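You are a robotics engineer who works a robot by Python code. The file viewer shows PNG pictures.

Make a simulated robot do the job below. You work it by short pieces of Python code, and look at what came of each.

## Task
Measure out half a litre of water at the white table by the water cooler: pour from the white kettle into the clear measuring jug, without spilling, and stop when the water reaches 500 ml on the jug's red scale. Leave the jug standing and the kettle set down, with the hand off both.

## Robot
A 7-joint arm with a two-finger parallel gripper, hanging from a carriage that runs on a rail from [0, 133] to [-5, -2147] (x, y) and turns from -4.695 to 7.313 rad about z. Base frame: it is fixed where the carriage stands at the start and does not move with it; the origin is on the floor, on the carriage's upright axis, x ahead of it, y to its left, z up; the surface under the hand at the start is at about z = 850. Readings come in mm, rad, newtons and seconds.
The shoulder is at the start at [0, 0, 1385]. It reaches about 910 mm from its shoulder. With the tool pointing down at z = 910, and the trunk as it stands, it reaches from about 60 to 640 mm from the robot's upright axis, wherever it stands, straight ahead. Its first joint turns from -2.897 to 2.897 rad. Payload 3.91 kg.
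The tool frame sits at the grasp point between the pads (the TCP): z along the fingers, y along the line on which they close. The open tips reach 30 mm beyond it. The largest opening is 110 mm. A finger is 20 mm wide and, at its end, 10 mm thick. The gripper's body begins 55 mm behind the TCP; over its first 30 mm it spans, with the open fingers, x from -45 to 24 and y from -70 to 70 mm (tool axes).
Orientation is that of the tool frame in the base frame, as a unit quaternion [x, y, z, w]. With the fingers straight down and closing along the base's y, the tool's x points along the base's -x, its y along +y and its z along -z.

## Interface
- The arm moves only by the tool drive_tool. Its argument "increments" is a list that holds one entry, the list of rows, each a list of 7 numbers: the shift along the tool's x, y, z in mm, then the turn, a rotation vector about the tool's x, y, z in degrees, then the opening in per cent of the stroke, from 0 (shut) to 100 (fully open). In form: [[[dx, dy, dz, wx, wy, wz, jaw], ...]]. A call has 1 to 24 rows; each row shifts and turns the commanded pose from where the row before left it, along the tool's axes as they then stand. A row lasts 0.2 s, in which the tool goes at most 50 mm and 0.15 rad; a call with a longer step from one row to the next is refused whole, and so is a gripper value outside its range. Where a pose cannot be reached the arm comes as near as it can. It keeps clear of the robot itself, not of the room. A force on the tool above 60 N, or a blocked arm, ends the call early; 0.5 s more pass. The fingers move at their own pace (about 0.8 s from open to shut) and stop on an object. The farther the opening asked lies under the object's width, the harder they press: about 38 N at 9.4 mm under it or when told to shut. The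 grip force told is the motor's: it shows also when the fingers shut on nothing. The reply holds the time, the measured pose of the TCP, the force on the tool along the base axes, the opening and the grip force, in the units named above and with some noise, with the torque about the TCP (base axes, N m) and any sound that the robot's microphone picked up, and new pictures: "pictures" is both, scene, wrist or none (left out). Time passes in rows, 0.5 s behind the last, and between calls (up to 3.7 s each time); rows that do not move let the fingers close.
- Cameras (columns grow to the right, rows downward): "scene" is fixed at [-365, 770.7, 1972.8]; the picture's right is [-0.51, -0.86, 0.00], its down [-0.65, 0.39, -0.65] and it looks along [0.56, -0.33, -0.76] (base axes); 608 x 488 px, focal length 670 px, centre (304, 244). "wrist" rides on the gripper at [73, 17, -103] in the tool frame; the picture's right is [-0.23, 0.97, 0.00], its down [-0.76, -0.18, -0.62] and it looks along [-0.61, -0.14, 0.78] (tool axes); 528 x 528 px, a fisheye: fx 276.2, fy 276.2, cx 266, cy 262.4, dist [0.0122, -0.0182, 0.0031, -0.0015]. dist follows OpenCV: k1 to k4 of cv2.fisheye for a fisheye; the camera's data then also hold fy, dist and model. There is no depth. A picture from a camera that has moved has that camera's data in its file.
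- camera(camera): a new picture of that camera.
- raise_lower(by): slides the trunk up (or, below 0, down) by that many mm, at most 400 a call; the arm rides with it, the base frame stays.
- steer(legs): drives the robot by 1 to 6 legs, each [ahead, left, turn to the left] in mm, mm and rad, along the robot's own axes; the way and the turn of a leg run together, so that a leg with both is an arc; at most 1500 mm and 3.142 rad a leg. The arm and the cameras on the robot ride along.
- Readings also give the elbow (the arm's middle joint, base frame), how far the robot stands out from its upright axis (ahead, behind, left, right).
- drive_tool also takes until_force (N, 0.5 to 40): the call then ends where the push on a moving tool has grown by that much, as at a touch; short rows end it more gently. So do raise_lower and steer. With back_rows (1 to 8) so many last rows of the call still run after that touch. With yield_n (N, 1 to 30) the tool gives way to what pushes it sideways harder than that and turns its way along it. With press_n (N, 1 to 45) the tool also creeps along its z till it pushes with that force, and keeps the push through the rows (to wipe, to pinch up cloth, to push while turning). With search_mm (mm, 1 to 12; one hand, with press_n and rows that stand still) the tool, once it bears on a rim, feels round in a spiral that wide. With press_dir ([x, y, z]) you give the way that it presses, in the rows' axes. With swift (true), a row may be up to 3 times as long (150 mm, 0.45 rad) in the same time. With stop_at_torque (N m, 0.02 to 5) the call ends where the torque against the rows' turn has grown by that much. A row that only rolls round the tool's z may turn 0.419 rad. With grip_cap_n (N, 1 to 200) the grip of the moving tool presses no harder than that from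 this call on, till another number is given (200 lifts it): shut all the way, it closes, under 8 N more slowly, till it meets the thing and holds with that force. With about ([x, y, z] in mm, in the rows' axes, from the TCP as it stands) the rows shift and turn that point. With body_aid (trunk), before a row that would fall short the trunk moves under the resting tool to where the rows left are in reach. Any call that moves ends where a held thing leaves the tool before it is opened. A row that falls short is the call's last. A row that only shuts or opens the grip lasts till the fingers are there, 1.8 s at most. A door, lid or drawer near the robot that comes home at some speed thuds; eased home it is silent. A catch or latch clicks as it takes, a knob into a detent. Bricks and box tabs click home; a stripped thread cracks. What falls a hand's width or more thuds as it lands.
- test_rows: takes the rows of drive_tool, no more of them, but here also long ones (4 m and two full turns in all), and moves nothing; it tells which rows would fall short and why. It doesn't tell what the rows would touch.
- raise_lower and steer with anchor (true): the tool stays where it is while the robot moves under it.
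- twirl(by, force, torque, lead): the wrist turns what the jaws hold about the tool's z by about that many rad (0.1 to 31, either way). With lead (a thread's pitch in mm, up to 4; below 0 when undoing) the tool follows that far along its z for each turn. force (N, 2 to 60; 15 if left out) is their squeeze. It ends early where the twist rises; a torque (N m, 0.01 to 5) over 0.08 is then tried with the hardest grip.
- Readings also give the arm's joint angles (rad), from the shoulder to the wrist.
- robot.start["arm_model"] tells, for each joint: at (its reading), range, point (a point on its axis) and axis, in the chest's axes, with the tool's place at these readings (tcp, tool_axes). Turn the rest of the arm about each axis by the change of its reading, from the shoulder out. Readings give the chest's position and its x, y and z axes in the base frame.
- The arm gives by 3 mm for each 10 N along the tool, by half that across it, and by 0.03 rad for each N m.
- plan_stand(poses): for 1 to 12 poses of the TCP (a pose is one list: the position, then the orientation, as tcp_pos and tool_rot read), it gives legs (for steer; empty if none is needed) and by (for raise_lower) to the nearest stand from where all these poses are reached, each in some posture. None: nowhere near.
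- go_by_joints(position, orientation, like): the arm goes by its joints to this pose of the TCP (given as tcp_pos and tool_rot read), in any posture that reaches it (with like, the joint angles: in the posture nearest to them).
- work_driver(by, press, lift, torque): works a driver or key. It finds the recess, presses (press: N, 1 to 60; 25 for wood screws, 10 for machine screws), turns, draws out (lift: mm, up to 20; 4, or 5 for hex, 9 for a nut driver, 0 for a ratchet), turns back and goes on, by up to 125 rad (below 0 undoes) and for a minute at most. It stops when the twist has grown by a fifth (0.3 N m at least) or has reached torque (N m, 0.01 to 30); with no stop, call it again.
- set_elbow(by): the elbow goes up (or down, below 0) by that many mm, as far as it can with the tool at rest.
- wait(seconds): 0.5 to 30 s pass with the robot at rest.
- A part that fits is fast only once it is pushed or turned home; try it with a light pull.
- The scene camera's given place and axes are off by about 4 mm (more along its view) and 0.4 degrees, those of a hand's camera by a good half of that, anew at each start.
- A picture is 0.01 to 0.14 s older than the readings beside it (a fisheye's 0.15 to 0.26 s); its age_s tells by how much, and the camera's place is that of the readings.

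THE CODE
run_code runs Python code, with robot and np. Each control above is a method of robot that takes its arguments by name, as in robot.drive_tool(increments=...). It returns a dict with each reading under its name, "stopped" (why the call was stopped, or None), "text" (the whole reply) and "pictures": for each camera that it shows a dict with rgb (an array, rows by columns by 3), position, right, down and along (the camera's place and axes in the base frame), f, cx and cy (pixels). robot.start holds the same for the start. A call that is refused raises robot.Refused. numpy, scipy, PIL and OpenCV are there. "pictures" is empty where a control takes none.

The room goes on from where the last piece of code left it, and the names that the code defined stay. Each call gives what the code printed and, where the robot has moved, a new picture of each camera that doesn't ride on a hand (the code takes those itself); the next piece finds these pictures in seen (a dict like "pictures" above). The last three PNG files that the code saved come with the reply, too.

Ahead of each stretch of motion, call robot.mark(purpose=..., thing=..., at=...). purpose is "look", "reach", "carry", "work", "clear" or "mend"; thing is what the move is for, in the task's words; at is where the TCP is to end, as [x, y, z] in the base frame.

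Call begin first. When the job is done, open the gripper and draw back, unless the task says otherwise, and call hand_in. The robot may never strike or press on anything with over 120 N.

Request:
begin()

```text
The code runs in /workdir/runs/start0.
time_s: 0.0
tcp_pos: [197.9, 426.5, 1256.9]
tool_rot: [0.0, 1.0, 0.0, 0.0]
wrist_force: [0.2, -0.4, 0.6]
torque: [0.0, -0.01, 0.01]
width: 110.0
finger_force: 0.2
joint angles: [-0.304, 1.346, -1.175, 1.866, 1.456, -2.011, 2.098]
elbow: [325.5, 138.3, 1316.1]
trunk travel left (down, up): [-307.0, 273.0]
robot x, y, heading: [1.7, -1.2, 0.004]
stands out: [403.0, 94.0, 497.0, 94.0]
chest position: [-0.7, -0.7, 1384.0]
chest axes: [[1.0, 0.0, 0.0], [0.0, 1.0, 0.0], [0.0, 0.0, 1.0]]
at 0 s; pictures: scene
```

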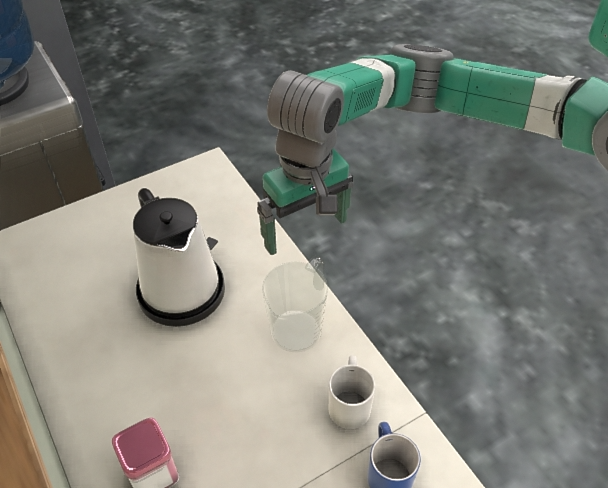

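```python
from PIL import Image
import json
print({k:v for k,v in robot.start.items() if k not in('pictures',)})
s=robot.camera(camera='scene'); w=robot.camera(camera='wrist')
S0=s['pictures']['scene']; W0=w['pictures']['wrist']
print({k:v for k,v in S0.items() if k!='rgb'});print({k:v for k,v in W0.items() if k!='rgb'})
Image.fromarray(S0['rgb']).crop((110,160,390,380)).resize((1400,1100),Image.LANCZOS).save('s.png')
Image.fromarray(W0['rgb']).resize((1056,1056),Image.LANCZOS).save('w.png')
```

```text
{'stopped': None, 'text': 'time_s: 0.0\ntcp_pos: [197.9, 426.5, 1256.9]\ntool_rot: [0.0, 1.0, 0.0, 0.0]\nwrist_force: [0.2, -0.4, 0.6]\ntorque: [0.0, -0.01, 0.01]\nwidth: 110.0\nfinger_force: 0.2\njoint angles: [-0.304, 1.346, -1.175, 1.866, 1.456, -2.011, 2.098]\nelbow: [325.5, 138.3, 1316.1]\ntrunk travel left (down, up): [-307.0, 273.0]\nrobot x, y, heading: [1.7, -1.2, 0.004]\nstands out: [403.0, 94.0, 497.0, 94.0]\nchest position: [-0.7, -0.7, 1384.0]\nchest axes: [[1.0, 0.0, 0.0], [0.0, 1.0, 0.0], [0.0, 0.0, 1.0]]', 'time_s': 0.0, 'tcp_pos': [197.9, 426.5, 1256.9], 'tool_rot': [0.0, 1.0, 0.0, 0.0], 'wrist_force': [0.2, -0.4, 0.6], 'torque': [0.0, -0.01, 0.01], 'width': 110.0, 'finger_force': 0.2, 'joint angles': [-0.304, 1.346, -1.175, 1.866, 1.456, -2.011, 2.098], 'elbow': [325.5, 138.3, 1316.1], 'trunk travel left (down, up)': [-307.0, 273.0], 'robot x, y, heading': [1.7, -1.2, 0.004], 'stands out': [403.0, 94.0, 497.0, 94.0], 'chest position': [-0.7, -0.7, 1384.0], 'chest axes': [[1.0, 0.0, 0.0], [0.0, 1.0, 0.0], [0.0, 0.0, 1.0]], 'arm_model': {'at': [-0.30351, 1.34547, -1.17496, 1.86628, 1.45543, -2.0101, 2.09841], 'range': [[-2.86234, 2.86234], [-1.15192, 2.16421], [-2.56563, 2.56563], [0.03491, 2.56563], [-2.86234, 2.86234], [-2.00713, 2.00713], [-3.00197, 3.00197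]], 'point': [[0.0, 0.0, 102.8], [0.0, 0.0, 0.0], [99.2, 31.1, -23.8], [323.5, 137.6, -65.3], [304.5, 244.2, -22.5], [197.7, 427.3, 77.0], [197.8, 427.3, 7.0]], 'axis': [[0.0, 0.0, -1.0], [0.2989, -0.9543, 0.0], [0.9302, 0.2913, -0.2234], [0.312, -0.3063, 0.8994], [-0.456, 0.7822, 0.4246], [0.8639, 0.5037, -0.0002], [0.0002, -0.0007, -1.0]], 'slides': [False, False, False, False, False, False, False], 'tcp': [197.8, 427.2, -128.0], 'tool_axes': [[-1.0, -0.0002, -0.0002], [-0.0002, 1.0, -0.0007], [0.0002, -0.0007, -1.0]]}}
{'position': array([-365. ,  770.7, 1972.8]), 'right': array([-0.5137, -0.858 ,  0.    ]), 'down': array([-0.654 ,  0.3916, -0.6473]), 'along': array([ 0.5554, -0.3325, -0.7622]), 'f': 670.4, 'cx': 304.0, 'cy': 244.0, 'age_s': 0.091}
{'position': array([ 124.2,  445.1, 1360.1]), 'right': array([ 2.262e-01,  9.741e-01, -4.000e-04]), 'down': array([ 0.7609, -0.1765,  0.6243]), 'along': array([ 0.6081, -0.1415, -0.7811]), 'f': 276.2, 'cx': 266.0, 'cy': 262.4, 'fy': 276.2, 'dist': array([ 0.0122, -0.0182,  0.0031, -0.0015]), 'model': 'fisheye', 'age_s': 0.209}
at 0 s; pictures: s.png, w.png
```

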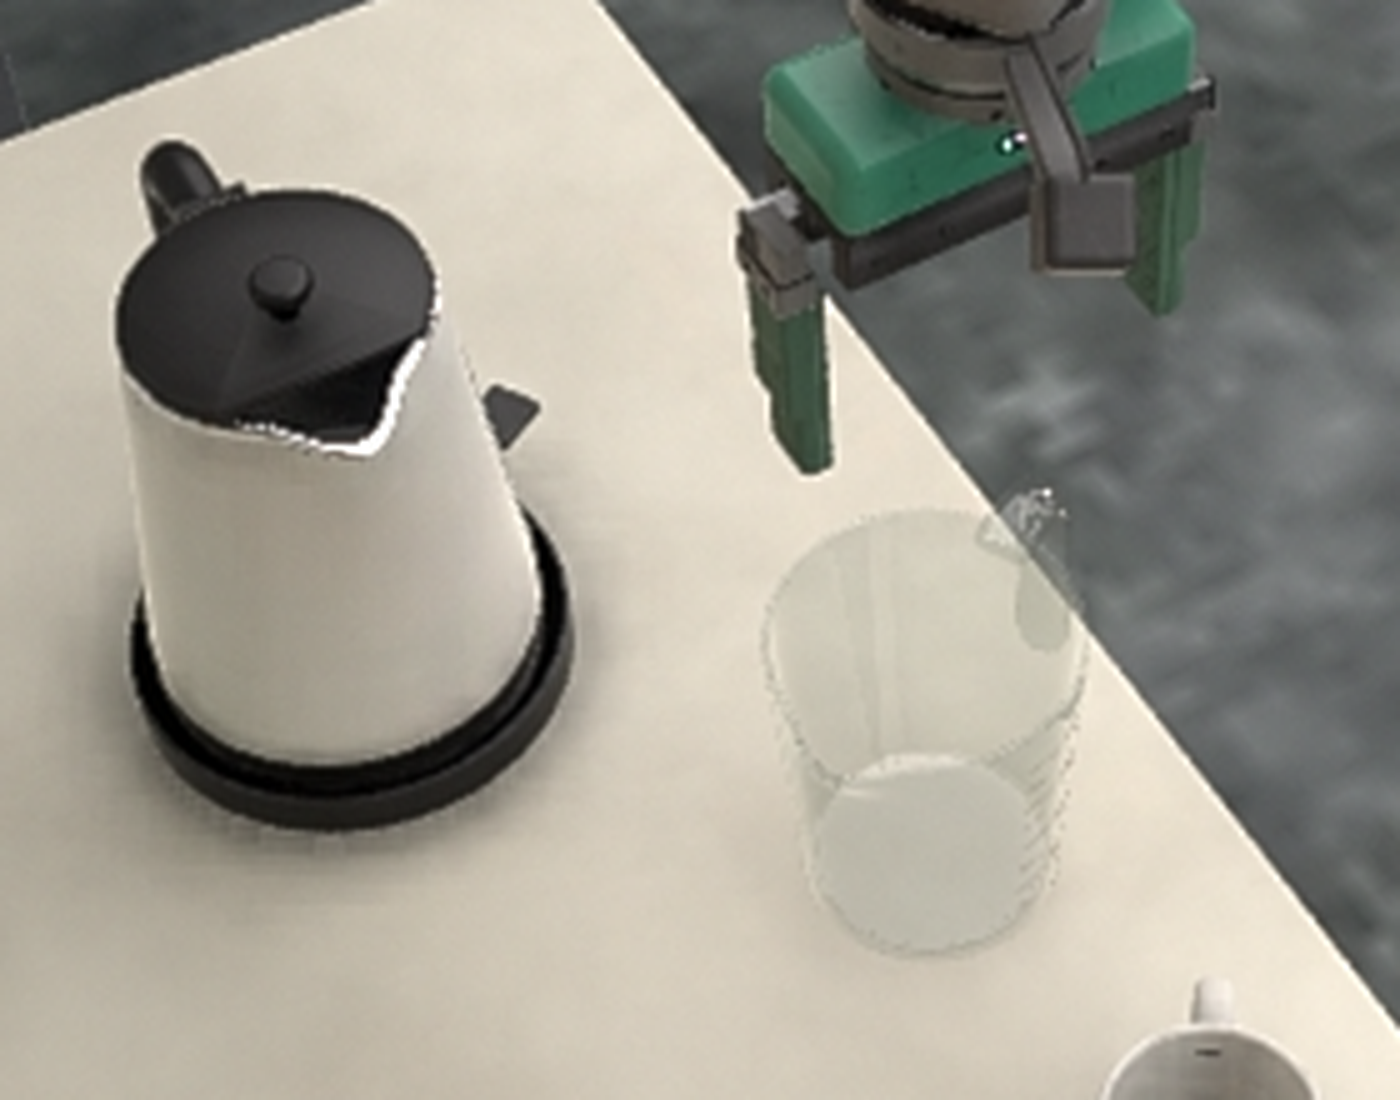

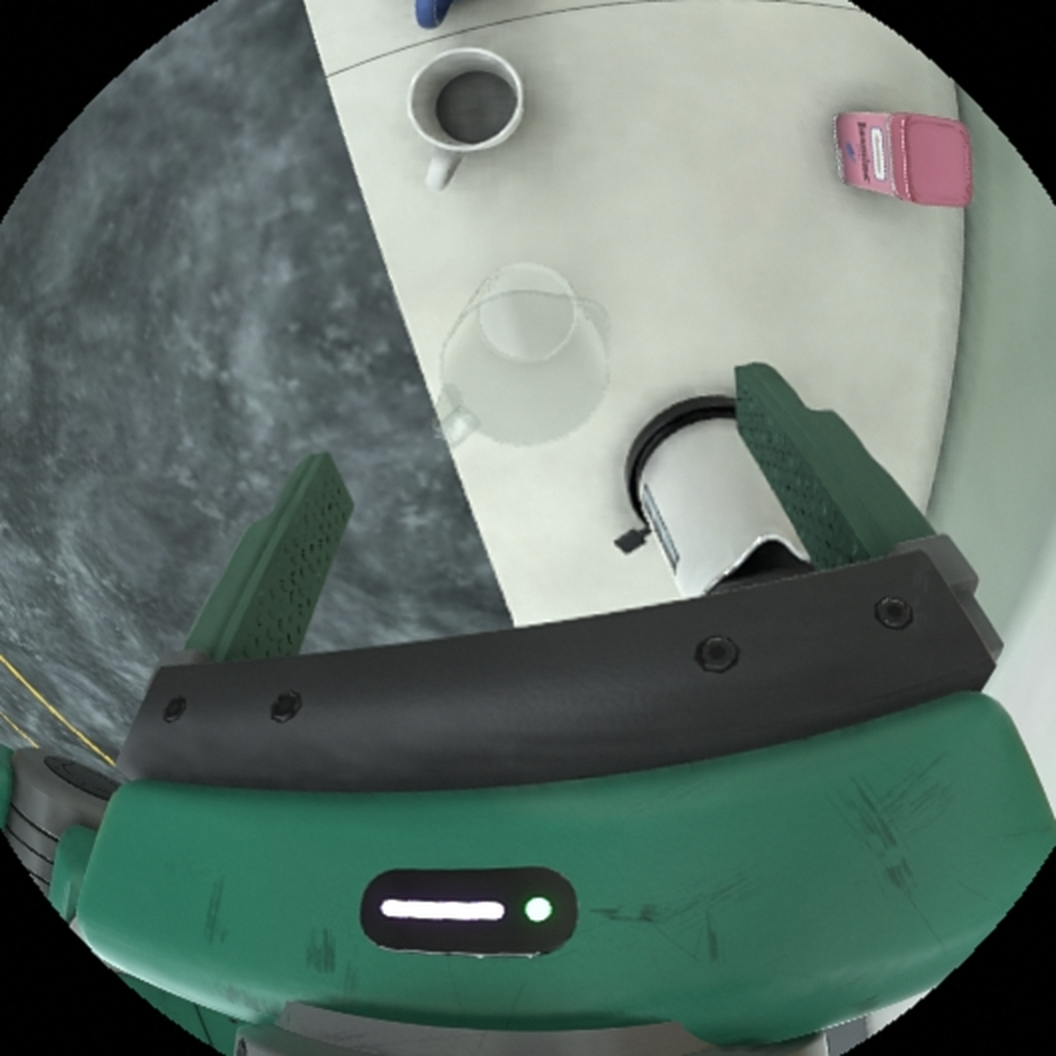

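```python
import cv2
from scipy.spatial.transform import Rotation as Rot
def ray(C,u,v):
    if C.get('model')=='fisheye':
        x=(u-C['cx'])/C['f']; y=(v-C['cy'])/C['fy']; td=np.hypot(x,y); k=C['dist']; th=td
        for _ in range(20):
            f=th*(1+k[0]*th**2+k[1]*th**4+k[2]*th**6+k[3]*th**8)-td
            th-=f/(1+3*k[0]*th**2+5*k[1]*th**4+7*k[2]*th**6+9*k[3]*th**8)
        d=np.array([np.sin(th)*x/max(td,1e-9),np.sin(th)*y/max(td,1e-9),np.cos(th)])
    else:
        d=np.array([(u-C['cx'])/C['f'],(v-C['cy'])/C['f'],1.])
    D=d[0]*C['right']+d[1]*C['down']+d[2]*C['along']
    return np.array(C['position'],float),D/np.linalg.norm(D)
def proj(C,P):
    P=np.atleast_2d(P)-C['position']; x=P@C['right'];y=P@C['down'];z=P@C['along']
    if C.get('model')=='fisheye':
        r=np.hypot(x,y);th=np.arctan2(r,z);k=C['dist'];td=th*(1+k[0]*th**2+k[1]*th**4+k[2]*th**6+k[3]*th**8)
        return np.stack([C['cx']+C['f']*td*x/np.maximum(r,1e-9),C['cy']+C['fy']*td*y/np.maximum(r,1e-9)],1)
    return np.stack([C['cx']+C['f']*x/z,C['cy']+C['f']*y/z],1)
def onz(C,u,v,z):
    o,d=ray(C,u,v);return o+d*(z-o[2])/d[2]
def tri(*obs):
    A=np.zeros((3,3));b=np.zeros(3);R=[]
    for C,u,v in obs:
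        o,d=ray(C,u,v);M=np.eye(3)-np.outer(d,d);A+=M;b+=M@o;R.append((M,o))
    P=np.linalg.solve(A,b);return P,[round(float(np.linalg.norm(M@(P-o))),1) for M,o in R]
np.set_printoptions(precision=3,suppress=True,linewidth=150)
sc=lambda x,y:(110+x/5-.5,160+y/5-.5)
wc=lambda x,y:(x/2-.5,y/2-.5)
print('jug bottom',tri((S0,*sc(930,858)),(W0,*wc(527,312))))
print('spout',tri((S0,*sc(370,450)),(W0,*wc(765,537))))
print('switch',tri((S0,*sc(510,415)),(W0,*wc(630,542))))
print('mug',tri((S0,351.5,383),(W0,*wc(466,100))))
print('jug top',tri((S0,*sc(925,655)),(W0,*wc(525,367))))
for n,p in dict(corner=(219,148),e1=(485,487),e2=(0,231),e3=(0,300),e4=(66,487),base=(180.5,289)).items(): print(n,onz(S0,*p,850))
def crop(C,box,sc,name):
    im=C['rgb'] if isinstance(C,dict) else C
    Image.fromarray(np.uint8(np.clip(im,0,255))).crop(box).resize((int((box[2]-box[0])*sc),int((box[3]-box[1])*sc)),Image.BICUBIC).save(name)
def avg(cam,n=8):
    L=[robot.camera(camera=cam)['pictures'][cam] for _ in range(n)]
    C=dict(L[-1]);C['rgb']=np.mean([l['rgb'].astype(float) for l in L],0);return C
SA=avg('scene');WA=avg('wrist')
crop(SA,(245,240,345,360),10,'s.png');crop(WA,(200,110,420,310),6,'w.png')
print(robot.camera(camera='scene')['text'])
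```

```text
jug bottom (array([275.695, 405.211, 833.882]), [1.6, 1.6])
spout (array([ 408.882,  560.04 , 1053.621]), [3.5, 3.5])
switch (array([538.36 , 461.78 , 883.716]), [3.7, 3.7])
mug (array([ 74.298, 411.053, 944.268]), [1.6, 1.6])
jug top (array([281.462, 403.105, 962.738]), [1.1, 1.1])
corner [832.723 301.476 850.   ]
e1 [-162.645  295.138  850.   ]
e2 [834.751 844.054 850.   ]
e3 [644.24  893.507 850.   ]
e4 [198.991 899.156 850.   ]
base [479.743 564.223 850.   ]
taken
at 0 s; pictures: s.png, w.png
```

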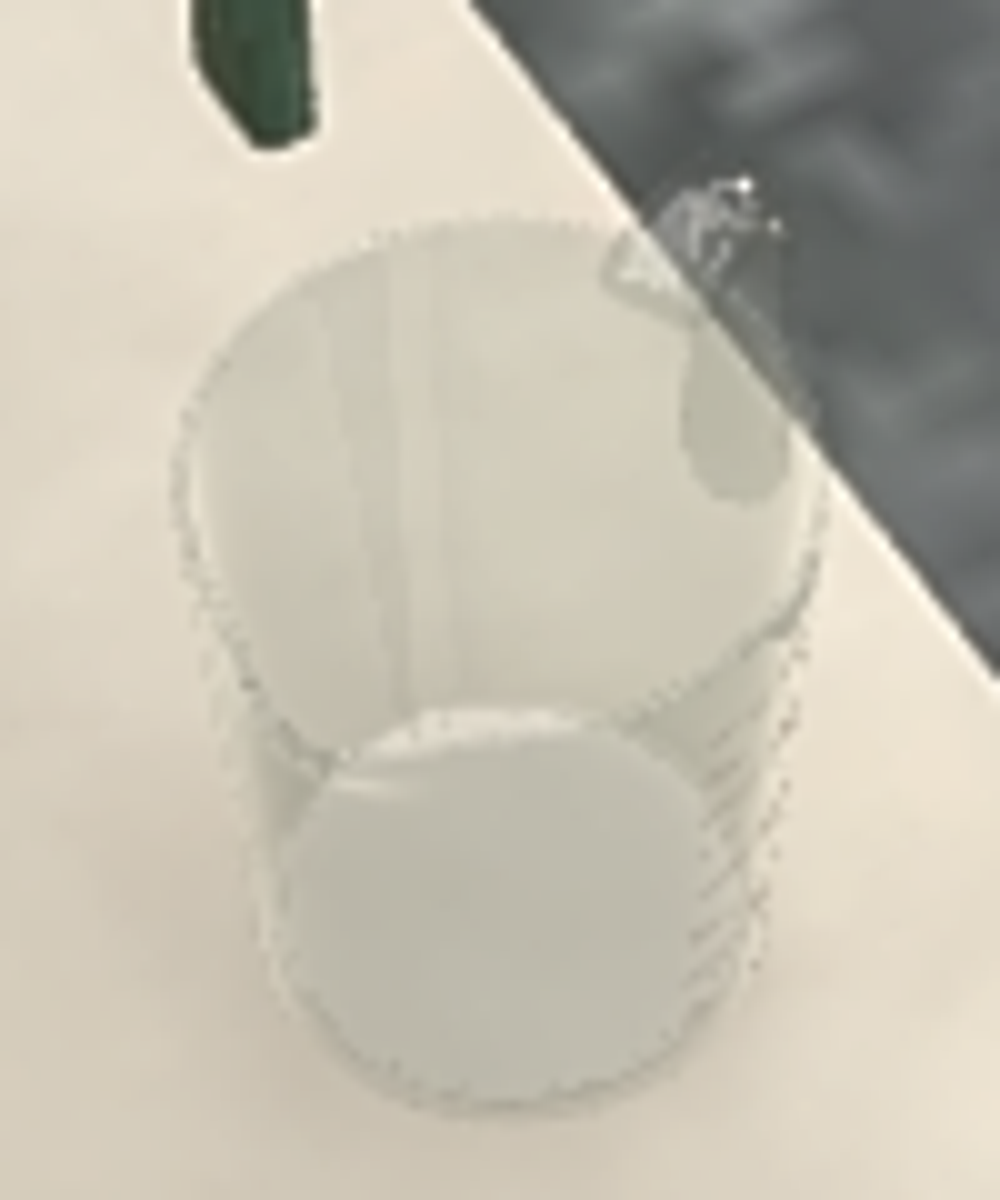

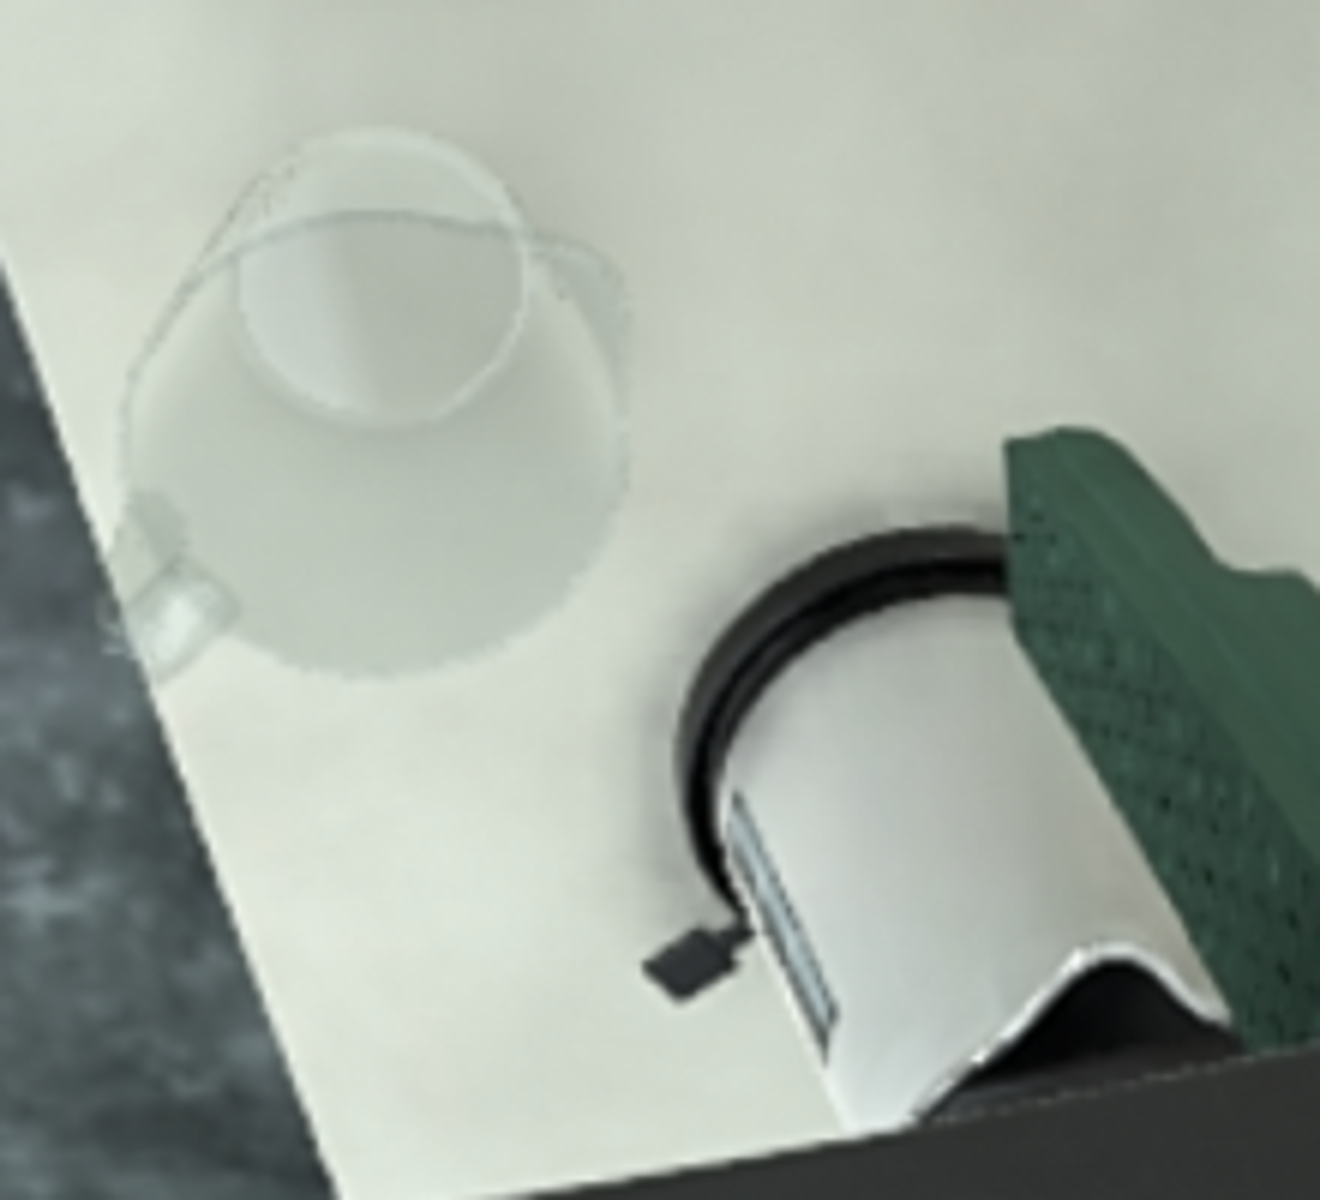

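```python
from PIL import ImageDraw
def overlay(C,box,scl,name,curves=(),pts=(),gamma=1):
    im=255*(np.clip(C['rgb'],0,255)/255.)**gamma
    I=Image.fromarray(np.uint8(im)).crop(box).resize((int((box[2]-box[0])*scl),int((box[3]-box[1])*scl)),Image.BICUBIC);d=ImageDraw.Draw(I)
    f=lambda P:[tuple(q) for q in (proj(C,np.array(P,float))+.5-np.array(box[:2]))*scl]
    for c in curves: d.line(f(c),fill=(255,0,0),width=1)
    for p in pts:
        x,y=f(p)[0];d.ellipse((x-3,y-3,x+3,y+3),outline=(0,0,255))
    I.save(name)
def circ(c,r,n=80):
    a=np.linspace(0,2*np.pi,n);return np.array(c)+r*np.stack([np.cos(a),np.sin(a),0*a],1)
T=np.array([197.9,426.5,1256.9])
tips=[[T+[sx*10,sy*yy,-30] for sx,yy in((1,55),(1,65),(-1,65),(-1,55),(1,55))] for sy in(1,-1)]
overlay(SA,(245,160,365,270),10,'a.png',tips)
overlay(WA,(80,160,480,360),3,'b.png',tips)
overlay(SA,(120,175,240,335),8,'c.png',gamma=.55)
for z in(1040,1060,1080): print(z,onz(S0,*sc(278,315),z),onz(S0,*sc(370,450),z),onz(S0,*sc(172,165),z))
```

```text
1040 [ 494.034  560.234 1040.   ] [ 415.708  557.93  1040.   ] [ 588.543  564.257 1040.   ]
1060 [ 475.615  564.747 1060.   ] [ 398.969  562.492 1060.   ] [ 568.098  568.684 1060.   ]
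1080 [ 457.197  569.259 1080.   ] [ 382.23   567.054 1080.   ] [ 547.654  573.11  1080.   ]
at 0 s; pictures: a.png, b.png, c.png
```

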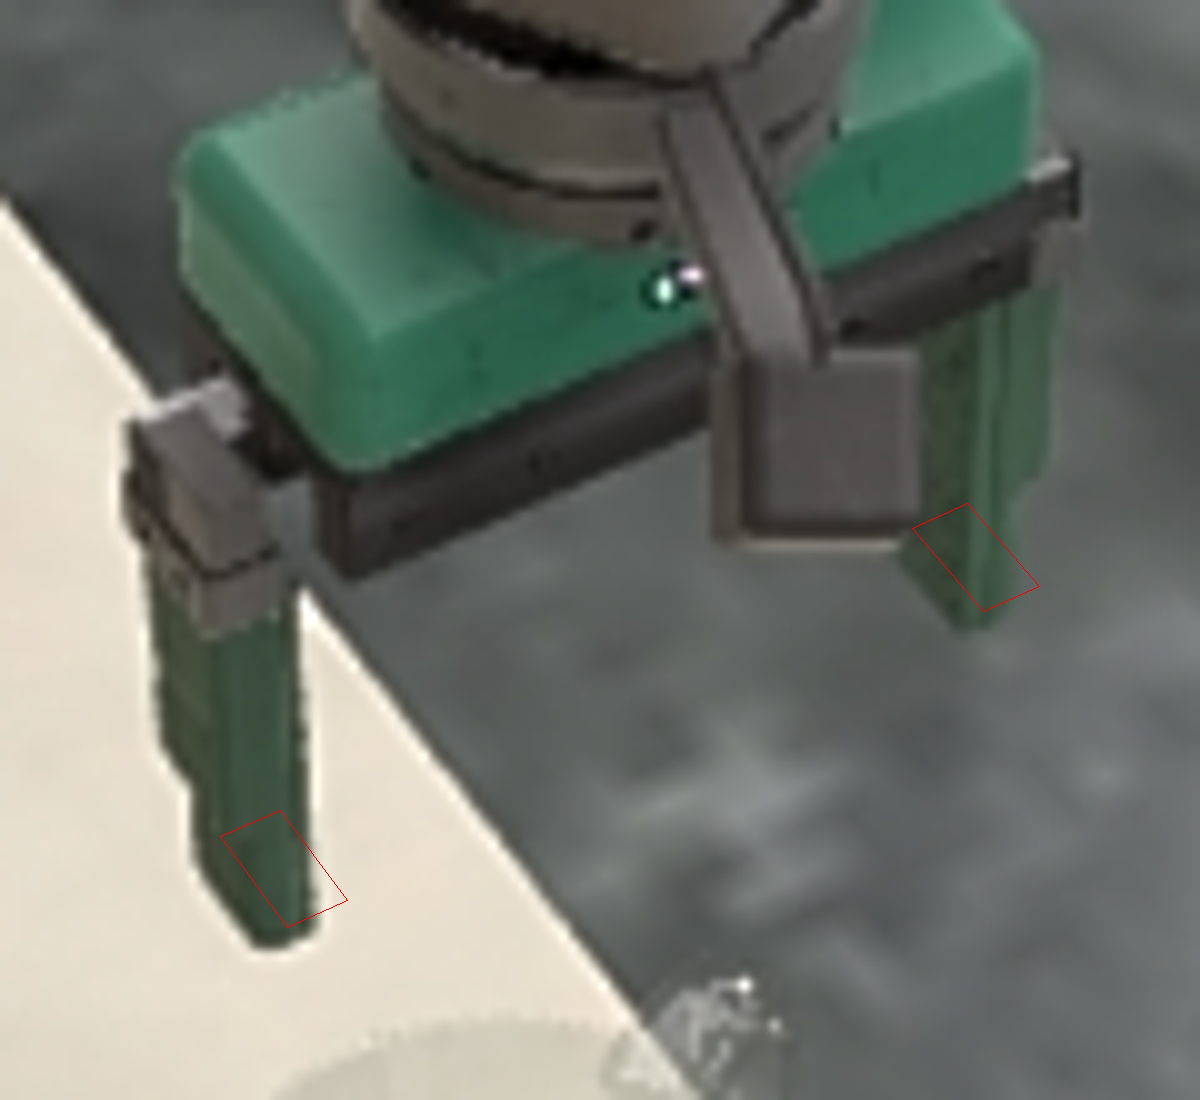

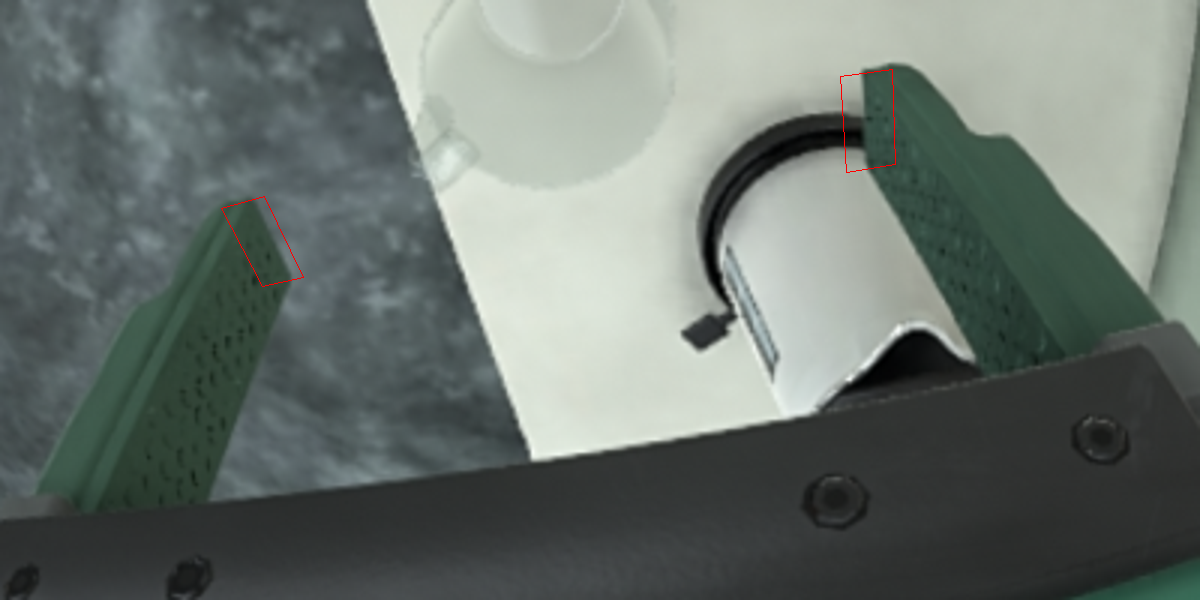

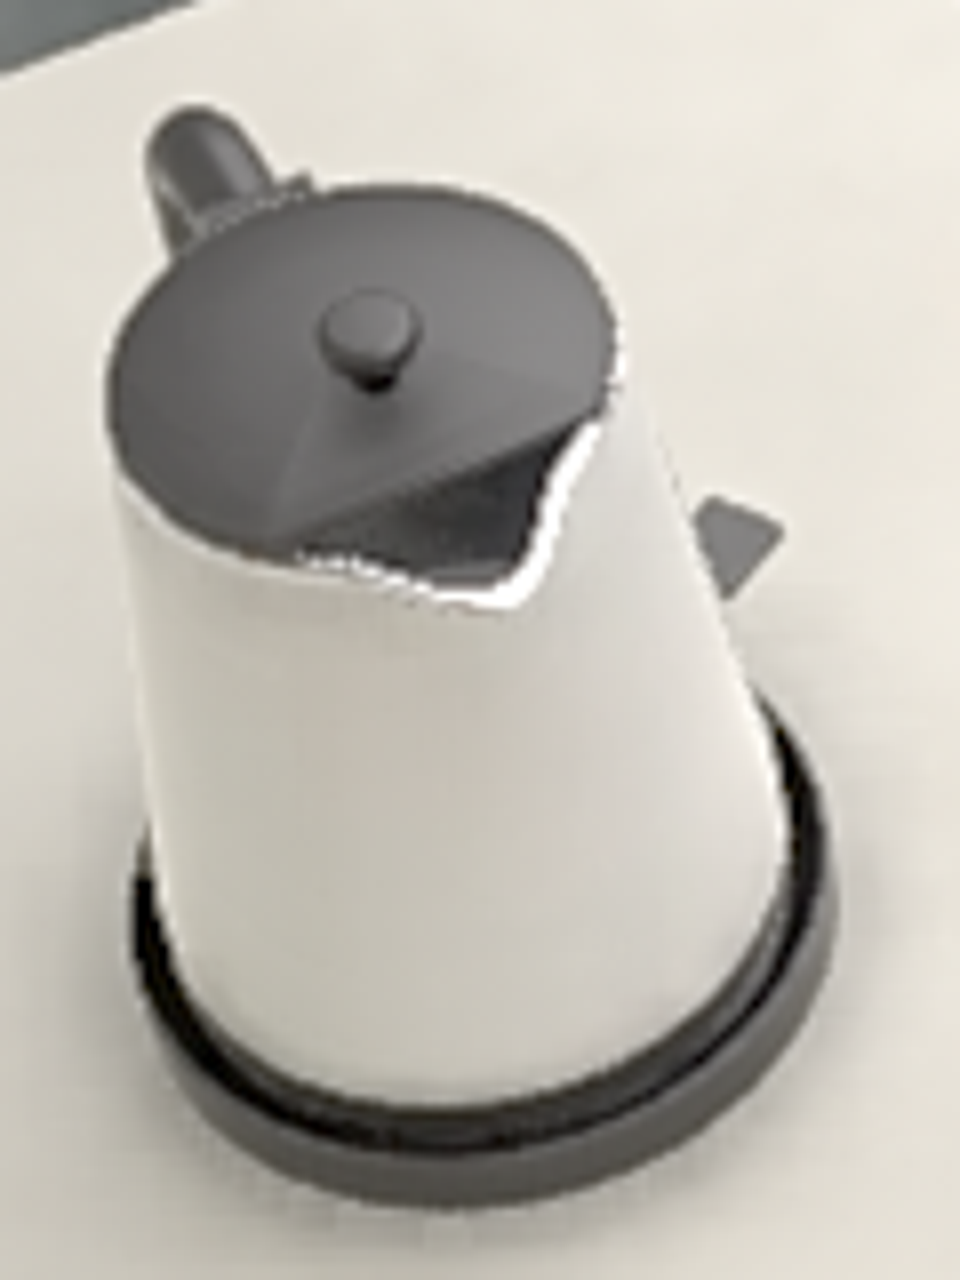

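```python
from scipy.optimize import least_squares
AM=robot.start['arm_model'];q0=np.array(AM['at']);RG=np.array(AM['range']);PT=np.array(AM['point']);AX=np.array(AM['axis']);AX/=np.linalg.norm(AX,axis=1)[:,None]
def fk(q,allp=False):
    R=np.eye(3);t=np.zeros(3);ps=[]
    for i in range(7):
        ps.append(R@PT[i]+t)
        Ri=Rot.from_rotvec(AX[i]*(q[i]-q0[i])).as_matrix()
        t=t+R@(PT[i]-Ri@PT[i]);R=R@Ri
    p=R@np.array(AM['tcp'])+t;Rt=R@np.array(AM['tool_axes']).T
    return (p,Rt,np.array(ps)) if allp else (p,Rt)
for e in(0.035,.1,.2,.3,.4,.5,.6,.8,1.0,2.5):
    q=q0.copy();q[3]=e;print(e,np.linalg.norm(fk(q,True)[2][5]))
r=robot.wait(seconds=2);print(r['text']);F0=r
def frame(z,y):
    z=np.array(z,float);z/=np.linalg.norm(z);y=np.array(y,float);y-=z*(y@z);y/=np.linalg.norm(y);return np.stack([np.cross(y,z),y,z],1)
Q=lambda R:list(Rot.from_matrix(R).as_quat())
for ph in(-10,0,5,10,15):
    R=frame([np.sin(np.radians(ph)),0,-np.cos(np.radians(ph))],[0,1,0])
    print(ph,robot.plan_stand(poses=[[585,562,1000]+Q(R)])['text'])
```

```text
0.035 701.1672673911489
0.1 702.8370963558065
0.2 703.9565807191988
0.3 703.3169819479314
0.4 700.91989991401
0.5 696.7713306415448
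0.6 690.8816514474651
0.8 673.9422140006104
1.0 650.2709866497439
2.5 292.1168163854641
time_s: 2.0
tcp_pos: [197.9, 426.5, 1256.9]
tool_rot: [0.0, 1.0, 0.0, 0.0]
wrist_force: [0.1, -0.2, 0.8]
mean force: [0.01, 0.03, 0.27]
torque: [0.0, -0.03, 0.01]
width: 110.0
finger_force: 0.0
joint angles: [-0.304, 1.346, -1.175, 1.866, 1.456, -2.011, 2.098]
elbow: [325.5, 138.3, 1316.1]
trunk travel left (down, up): [-307.0, 273.0]
robot x, y, heading: [1.7, -1.2, 0.004]
stands out: [403.0, 94.0, 497.0, 94.0]
chest position: [-0.7, -0.7, 1384.0]
chest axes: [[1.0, 0.0, 0.0], [0.0, 1.0, 0.0], [0.0, 0.0, 1.0]]
-10 legs: None
by: None
0 legs: None
by: None
5 legs: None
by: None
10 legs: None
by: None
15 legs: None
by: None
at 2 s; pictures: scene
```

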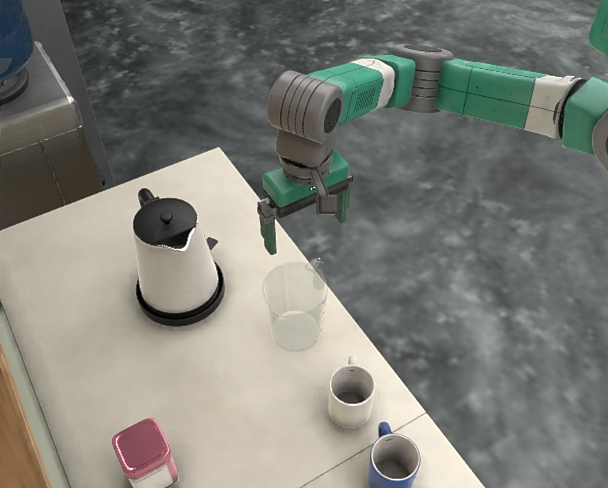

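```python
rad=np.radians
for ph in(20,25,30,40):
    R=frame([np.sin(rad(ph)),0,-np.cos(rad(ph))],[0,1,0])
    print('top',ph,robot.plan_stand(poses=[[585,562,1000]+Q(R)])['text'].replace('\n',' '))
def side(a,p):
    a=rad(a);p=rad(p);return frame([-np.sin(a)*np.cos(p),np.cos(a)*np.cos(p),-np.sin(p)],[np.cos(a),np.sin(a),0])
for a in(0,10,15,20,30):
  for p in(0,20,40):
    R=side(a,p);wv=np.array([585,562,990])-205*R[:,2]
    print('side',a,p,round(np.hypot(wv[0],wv[1]-133)),robot.plan_stand(poses=[[585,562,990]+Q(R)])['text'].replace('\n',' '))
```

```text
top 20 legs: None by: None
top 25 legs: [[0.3, 130.4, 0.0]] by: -200.0
top 30 legs: [[0.3, 130.4, 0.0]] by: -200.0
top 40 legs: [[0.3, 130.4, 0.0]] by: -200.0
side 0 0 626 legs: [[0.3, 130.4, 0.0]] by: -300.0
side 0 20 631 legs: [[0.3, 130.4, 0.0]] by: -300.0
side 0 40 645 legs: [[0.3, 130.4, 0.0]] by: -200.0
side 10 0 661 legs: [[0.3, 130.4, 0.0]] by: -300.0
side 10 20 663 legs: [[0.3, 130.4, 0.0]] by: -300.0
side 10 40 671 legs: None by: None
side 15 0 679 legs: None by: None
side 15 20 680 legs: None by: None
side 15 40 684 legs: None by: None
side 20 0 696 legs: None by: None
side 20 20 697 legs: None by: None
side 20 40 698 legs: None by: None
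side 30 0 732 legs: None by: None
side 30 20 730 legs: None by: None
side 30 40 725 legs: None by: None
at 2 s; pictures: scene
```

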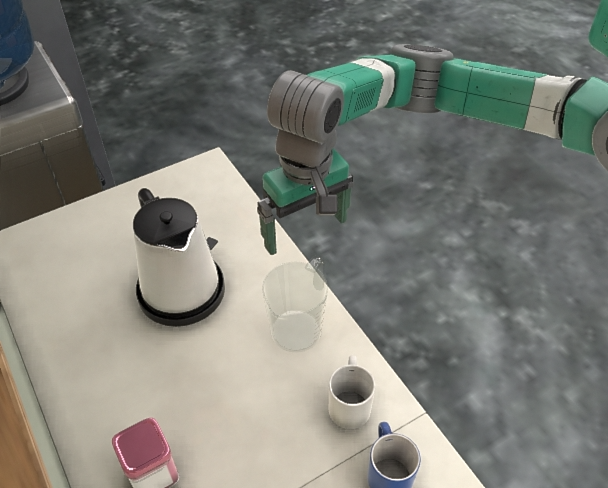

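```python
robot.mark(purpose='reach',thing='white kettle',at=[198,558,1257])
r=robot.steer(legs=[[0.3,132,0]]);print(r['text'])
W1=avg('wrist',6);crop(W1,(0,0,528,528),2,'w.png')
```

```text
time_s: 3.5
tcp_pos: [198.7, 555.6, 1256.9]
tool_rot: [0.0, 1.0, -0.001, 0.0]
wrist_force: [0.1, -1.4, -1.0]
torque: [0.03, -0.04, 0.0]
width: 110.0
finger_force: 0.0
joint angles: [-0.304, 1.346, -1.175, 1.866, 1.456, -2.011, 2.098]
elbow: [319.2, 266.9, 1318.9]
trunk travel left (down, up): [-307.0, 273.0]
robot x, y, heading: [4.2, 124.0, -0.001]
stands out: [403.0, 94.0, 497.0, 94.0]
chest position: [-0.1, 130.0, 1385.0]
chest axes: [[1.0, 0.0, 0.0], [0.0, 1.0, -0.0001], [0.0, 0.0001, 1.0]]
at 3 s; pictures: scene, w.png
```

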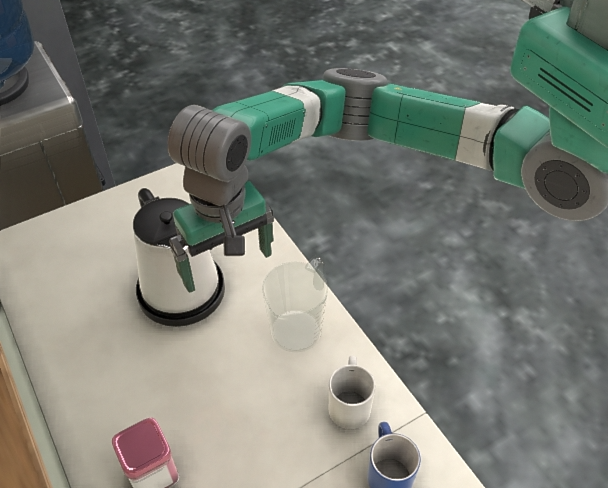

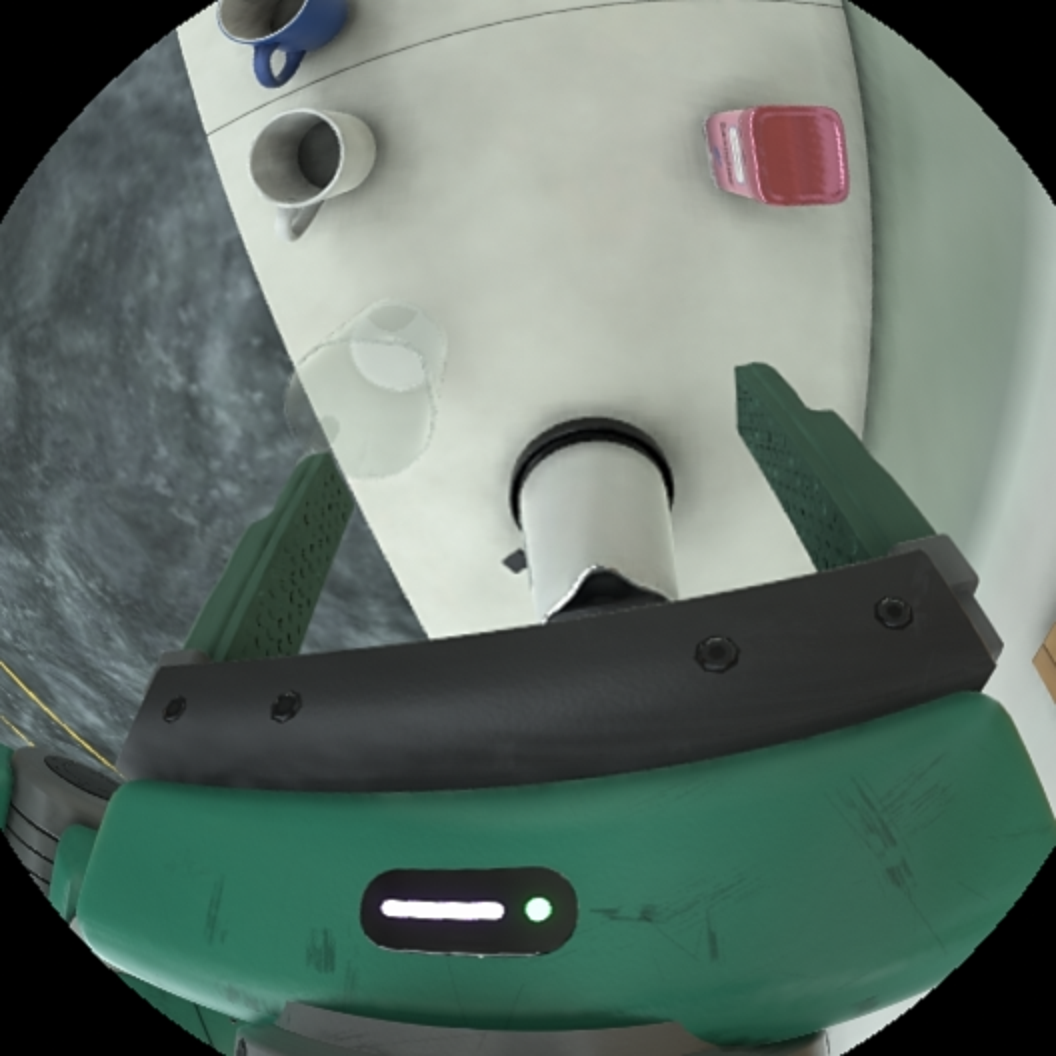

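```python
from scipy.spatial.transform import Slerp
def pose(r): return np.array(r['tcp_pos'],float),Rot.from_quat(r['tool_rot']).as_matrix()
def rows_from(start,poses,jaw):
    p,R=start;out=[];jaw=np.broadcast_to(jaw,(len(poses),))
    for (p2,R2),j in zip(poses,jaw):
        out.append([float(v) for v in list(R.T@(p2-p))+list(np.degrees(Rot.from_matrix(R.T@R2).as_rotvec()))+[j]]);p,R=p2,R2
    return out
def ease(n,k=.25):
    t=(np.arange(n)+.5)/n;v=np.minimum(1,np.minimum(t,1-t)/k) if k>0 else np.ones(n);return np.cumsum(v)/v.sum()
def line(a,b,n,k=.25):
    sl=Slerp([0,1],Rot.from_matrix([a[1],b[1]]))
    return [(a[0]+(np.array(b[0])-a[0])*s,sl(min(s,1)).as_matrix()) for s in ease(n,k)]
cur=pose(r)
tgt=(np.array([585,430,1257.]),frame([0.08,np.sin(rad(30)),-np.cos(rad(30))],[0,1,0]))
rows=rows_from(cur,line(cur,tgt,12),np.linspace(100,50,12))
print(robot.test_rows(increments=[rows])['text'])
```

```text
every row is in reach
at 3 s; pictures: scene
```

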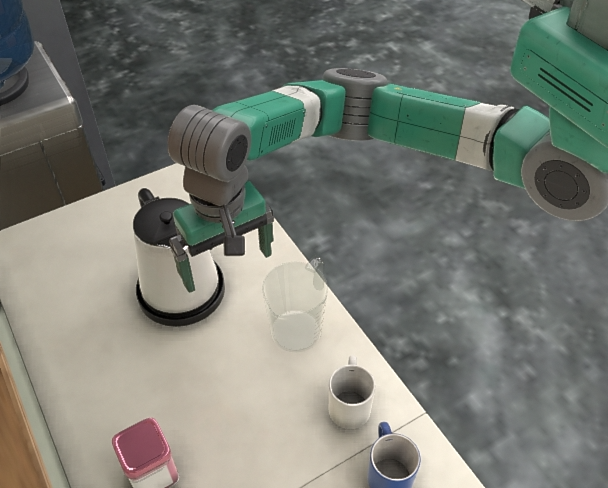

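```python
for ph in(5,8,10,12,15,18):
    R=frame([np.sin(rad(ph)),0,-np.cos(rad(ph))],[0,1,0]);p=np.array([585,562,1185.]);wv=p-205*R[:,2]
    print(ph,np.hypot(wv[0],wv[1]-130),robot.test_rows(increments=[rows_from(cur,[(p,R)],50)])['text'])
robot.mark(purpose='reach',thing='white kettle',at=[585,430,1077])
r=robot.drive_tool(increments=[rows]);print(r['text'])
W2=avg('wrist',6);crop(W2,(0,0,528,528),2,'w.png');S2=avg('scene',4);P2=pose(r)
r=robot.raise_lower(by=-180);print(r['text'])
W3=avg('wrist',6);crop(W3,(0,0,528,528),2,'w3.png');S3=avg('scene',4);P3=pose(r)
```

```text
5 712.9263090893793 would fall short: row 1 (row 1: the arm is stretched; short by 11.0 mm and 0.0 rad; no clear posture reaches the last pose from here; it does with the tool turned by [0.367, -0.367, 0.035] rad about the base axes; with body_aid the robot looks for a place from which the rows are in reach)
8 704.4730799319618 every row is in reach
10 698.9039228623079 every row is in reach
12 693.3959958268041 every row is in reach
15 685.263739909781 every row is in reach
18 677.3066545552799 every row is in reach
time_s: 6.2
tcp_pos: [584.6, 429.5, 1256.6]
tool_rot: [-0.013, 0.965, 0.259, 0.044]
wrist_force: [-0.3, 0.4, -1.0]
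torque: [0.01, 0.01, -0.02]
width: 55.2
finger_force: 0.1
joint angles: [0.25, 1.4, -1.19, 1.29, 1.515, -1.398, 0.955]
elbow: [347.9, 75.4, 1336.9]
joints allow a turn about the tool's z of: [2.094, -3.84]
trunk travel left (down, up): [-307.0, 273.0]
robot x, y, heading: [4.1, 124.5, -0.001]
stands out: [629.0, 94.0, 349.0, 135.0]
chest position: [-0.1, 130.5, 1385.0]
chest axes: [[1.0, 0.0, 0.0], [0.0, 1.0, -0.0001], [0.0, 0.0001, 1.0]]
time_s: 9.3
tcp_pos: [585.4, 429.6, 1078.0]
tool_rot: [-0.013, 0.965, 0.259, 0.044]
wrist_force: [-1.1, 0.3, -0.2]
torque: [-0.01, 0.04, 0.0]
width: 55.2
finger_force: 0.0
joint angles: [0.253, 1.41, -1.204, 1.293, 1.527, -1.389, 0.958]
elbow: [353.5, 73.2, 1162.1]
trunk travel left (down, up): [-127.0, 453.0]
robot x, y, heading: [4.1, 124.5, -0.001]
stands out: [628.0, 94.0, 349.0, 136.0]
chest position: [-0.1, 130.9, 1204.3]
chest axes: [[1.0, 0.0, 0.0], [0.0, 1.0, -0.0001], [0.0, 0.0001, 1.0]]
at 9 s; pictures: scene, w.png, w3.png
```

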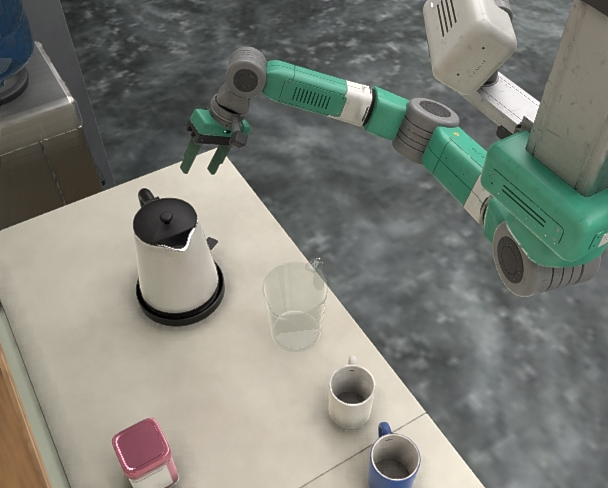

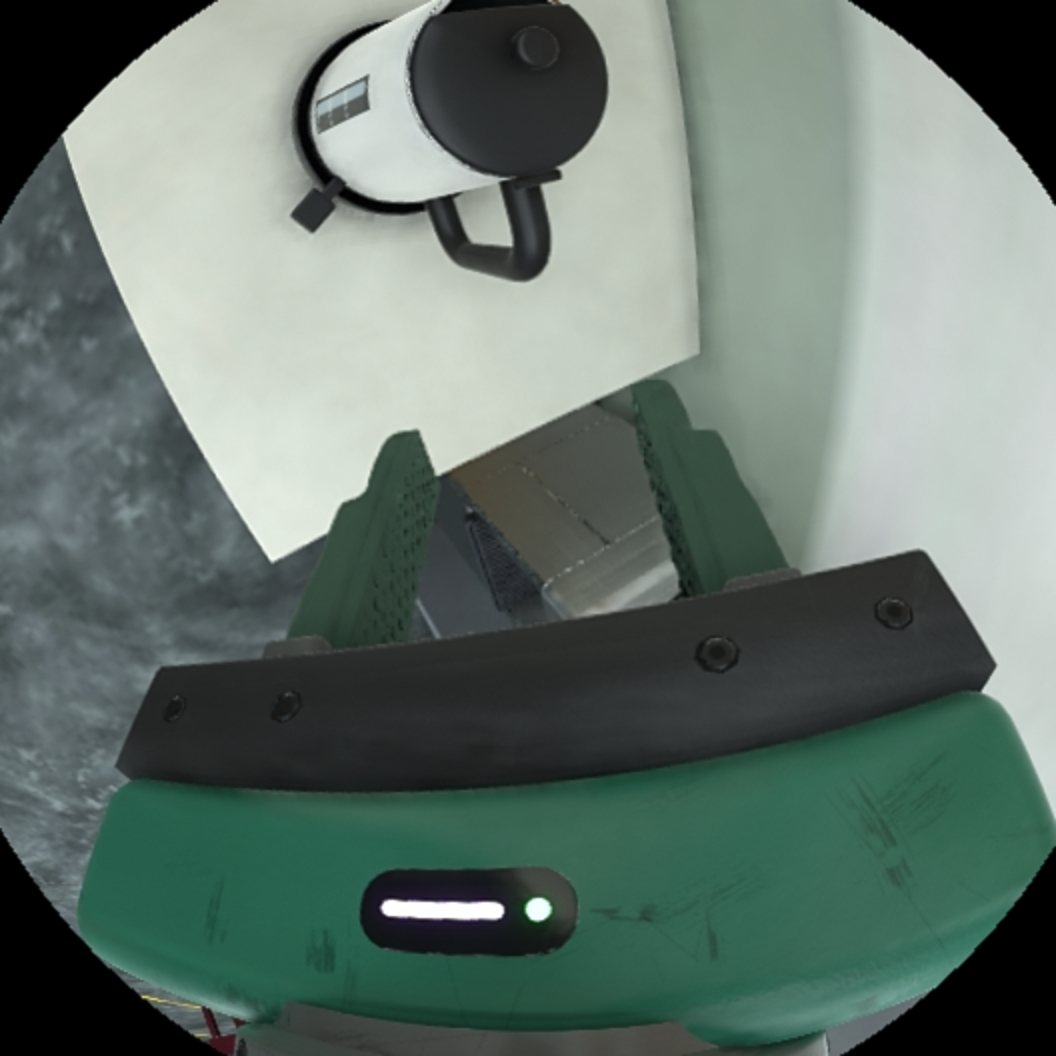

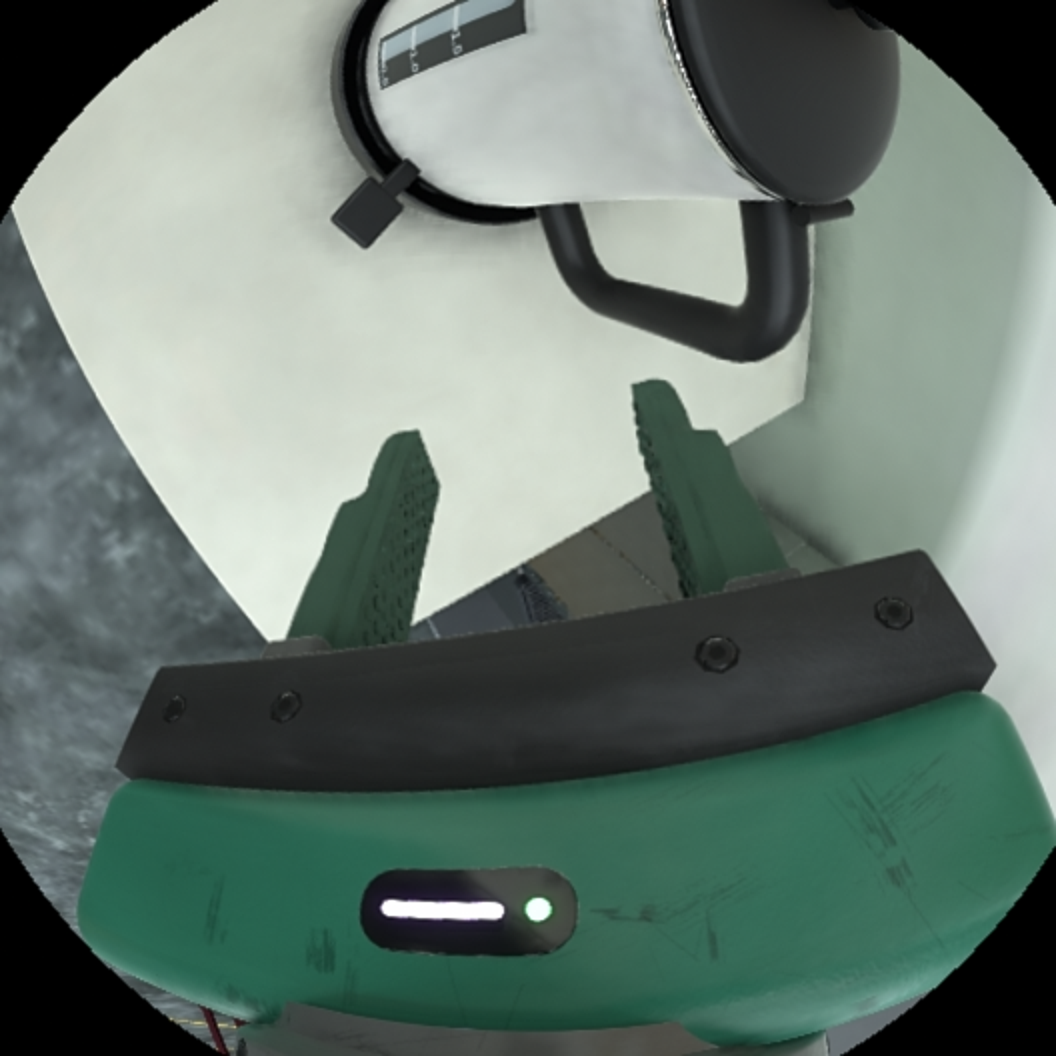

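```python
SC=dict(SA);SC['cx']=302.;SC['cy']=246.
print('top corner',tri((W2,*wc(526,262)),(W3,*wc(755,333))))
print('low corner',tri((W2,*wc(466,254)),(W3,*wc(607,296))))
print('switch',tri((W2,*wc(312,211)),(W3,*wc(369,213)),(W0,*wc(630,542))),tri((W2,*wc(312,211)),(W3,*wc(369,213))))
print('table corner far',tri((W2,*wc(699,352)),(W3,*wc(804,400))))
print('table corner near',tri((W2,*wc(273,563)),(SC,219,147)))
print('hinge end',tri((W2,*wc(561,174)),(W3,*wc(852,208))))
print('knob',tri((W2,*wc(538,47)),(SC,120+370/8-.5,175+325/8-.5)))
print('spout',tri((W1,*wc(597,566)),(W0,*wc(765,537)),(SC,*sc(370,450))))
overlay(W3,(160,0,460,200),5,'a.png',gamma=.6)
overlay(W2,(130,0,320,150),7,'b.png',gamma=.6)
```

```text
top corner (array([ 598.008,  556.416, 1037.632]), [1.7, 1.7])
low corner (array([606.592, 557.033, 938.63 ]), [0.5, 0.5])
switch (array([536.415, 461.056, 891.286]), [1.2, 1.3, 0.1]) (array([537.049, 462.325, 884.359]), [1.2, 1.2])
table corner far (array([850.006, 889.982, 849.77 ]), [1.0, 1.0])
table corner near (array([860.96 , 285.495, 831.623]), [1.5, 1.5])
hinge end (array([ 542.797,  572.407, 1069.374]), [1.5, 1.5])
knob (array([ 468.756,  559.117, 1089.234]), [1.5, 1.5])
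spout (array([ 403.465,  557.574, 1060.963]), [0.7, 2.5, 2.2])
at 9 s; pictures: a.png, b.png
```

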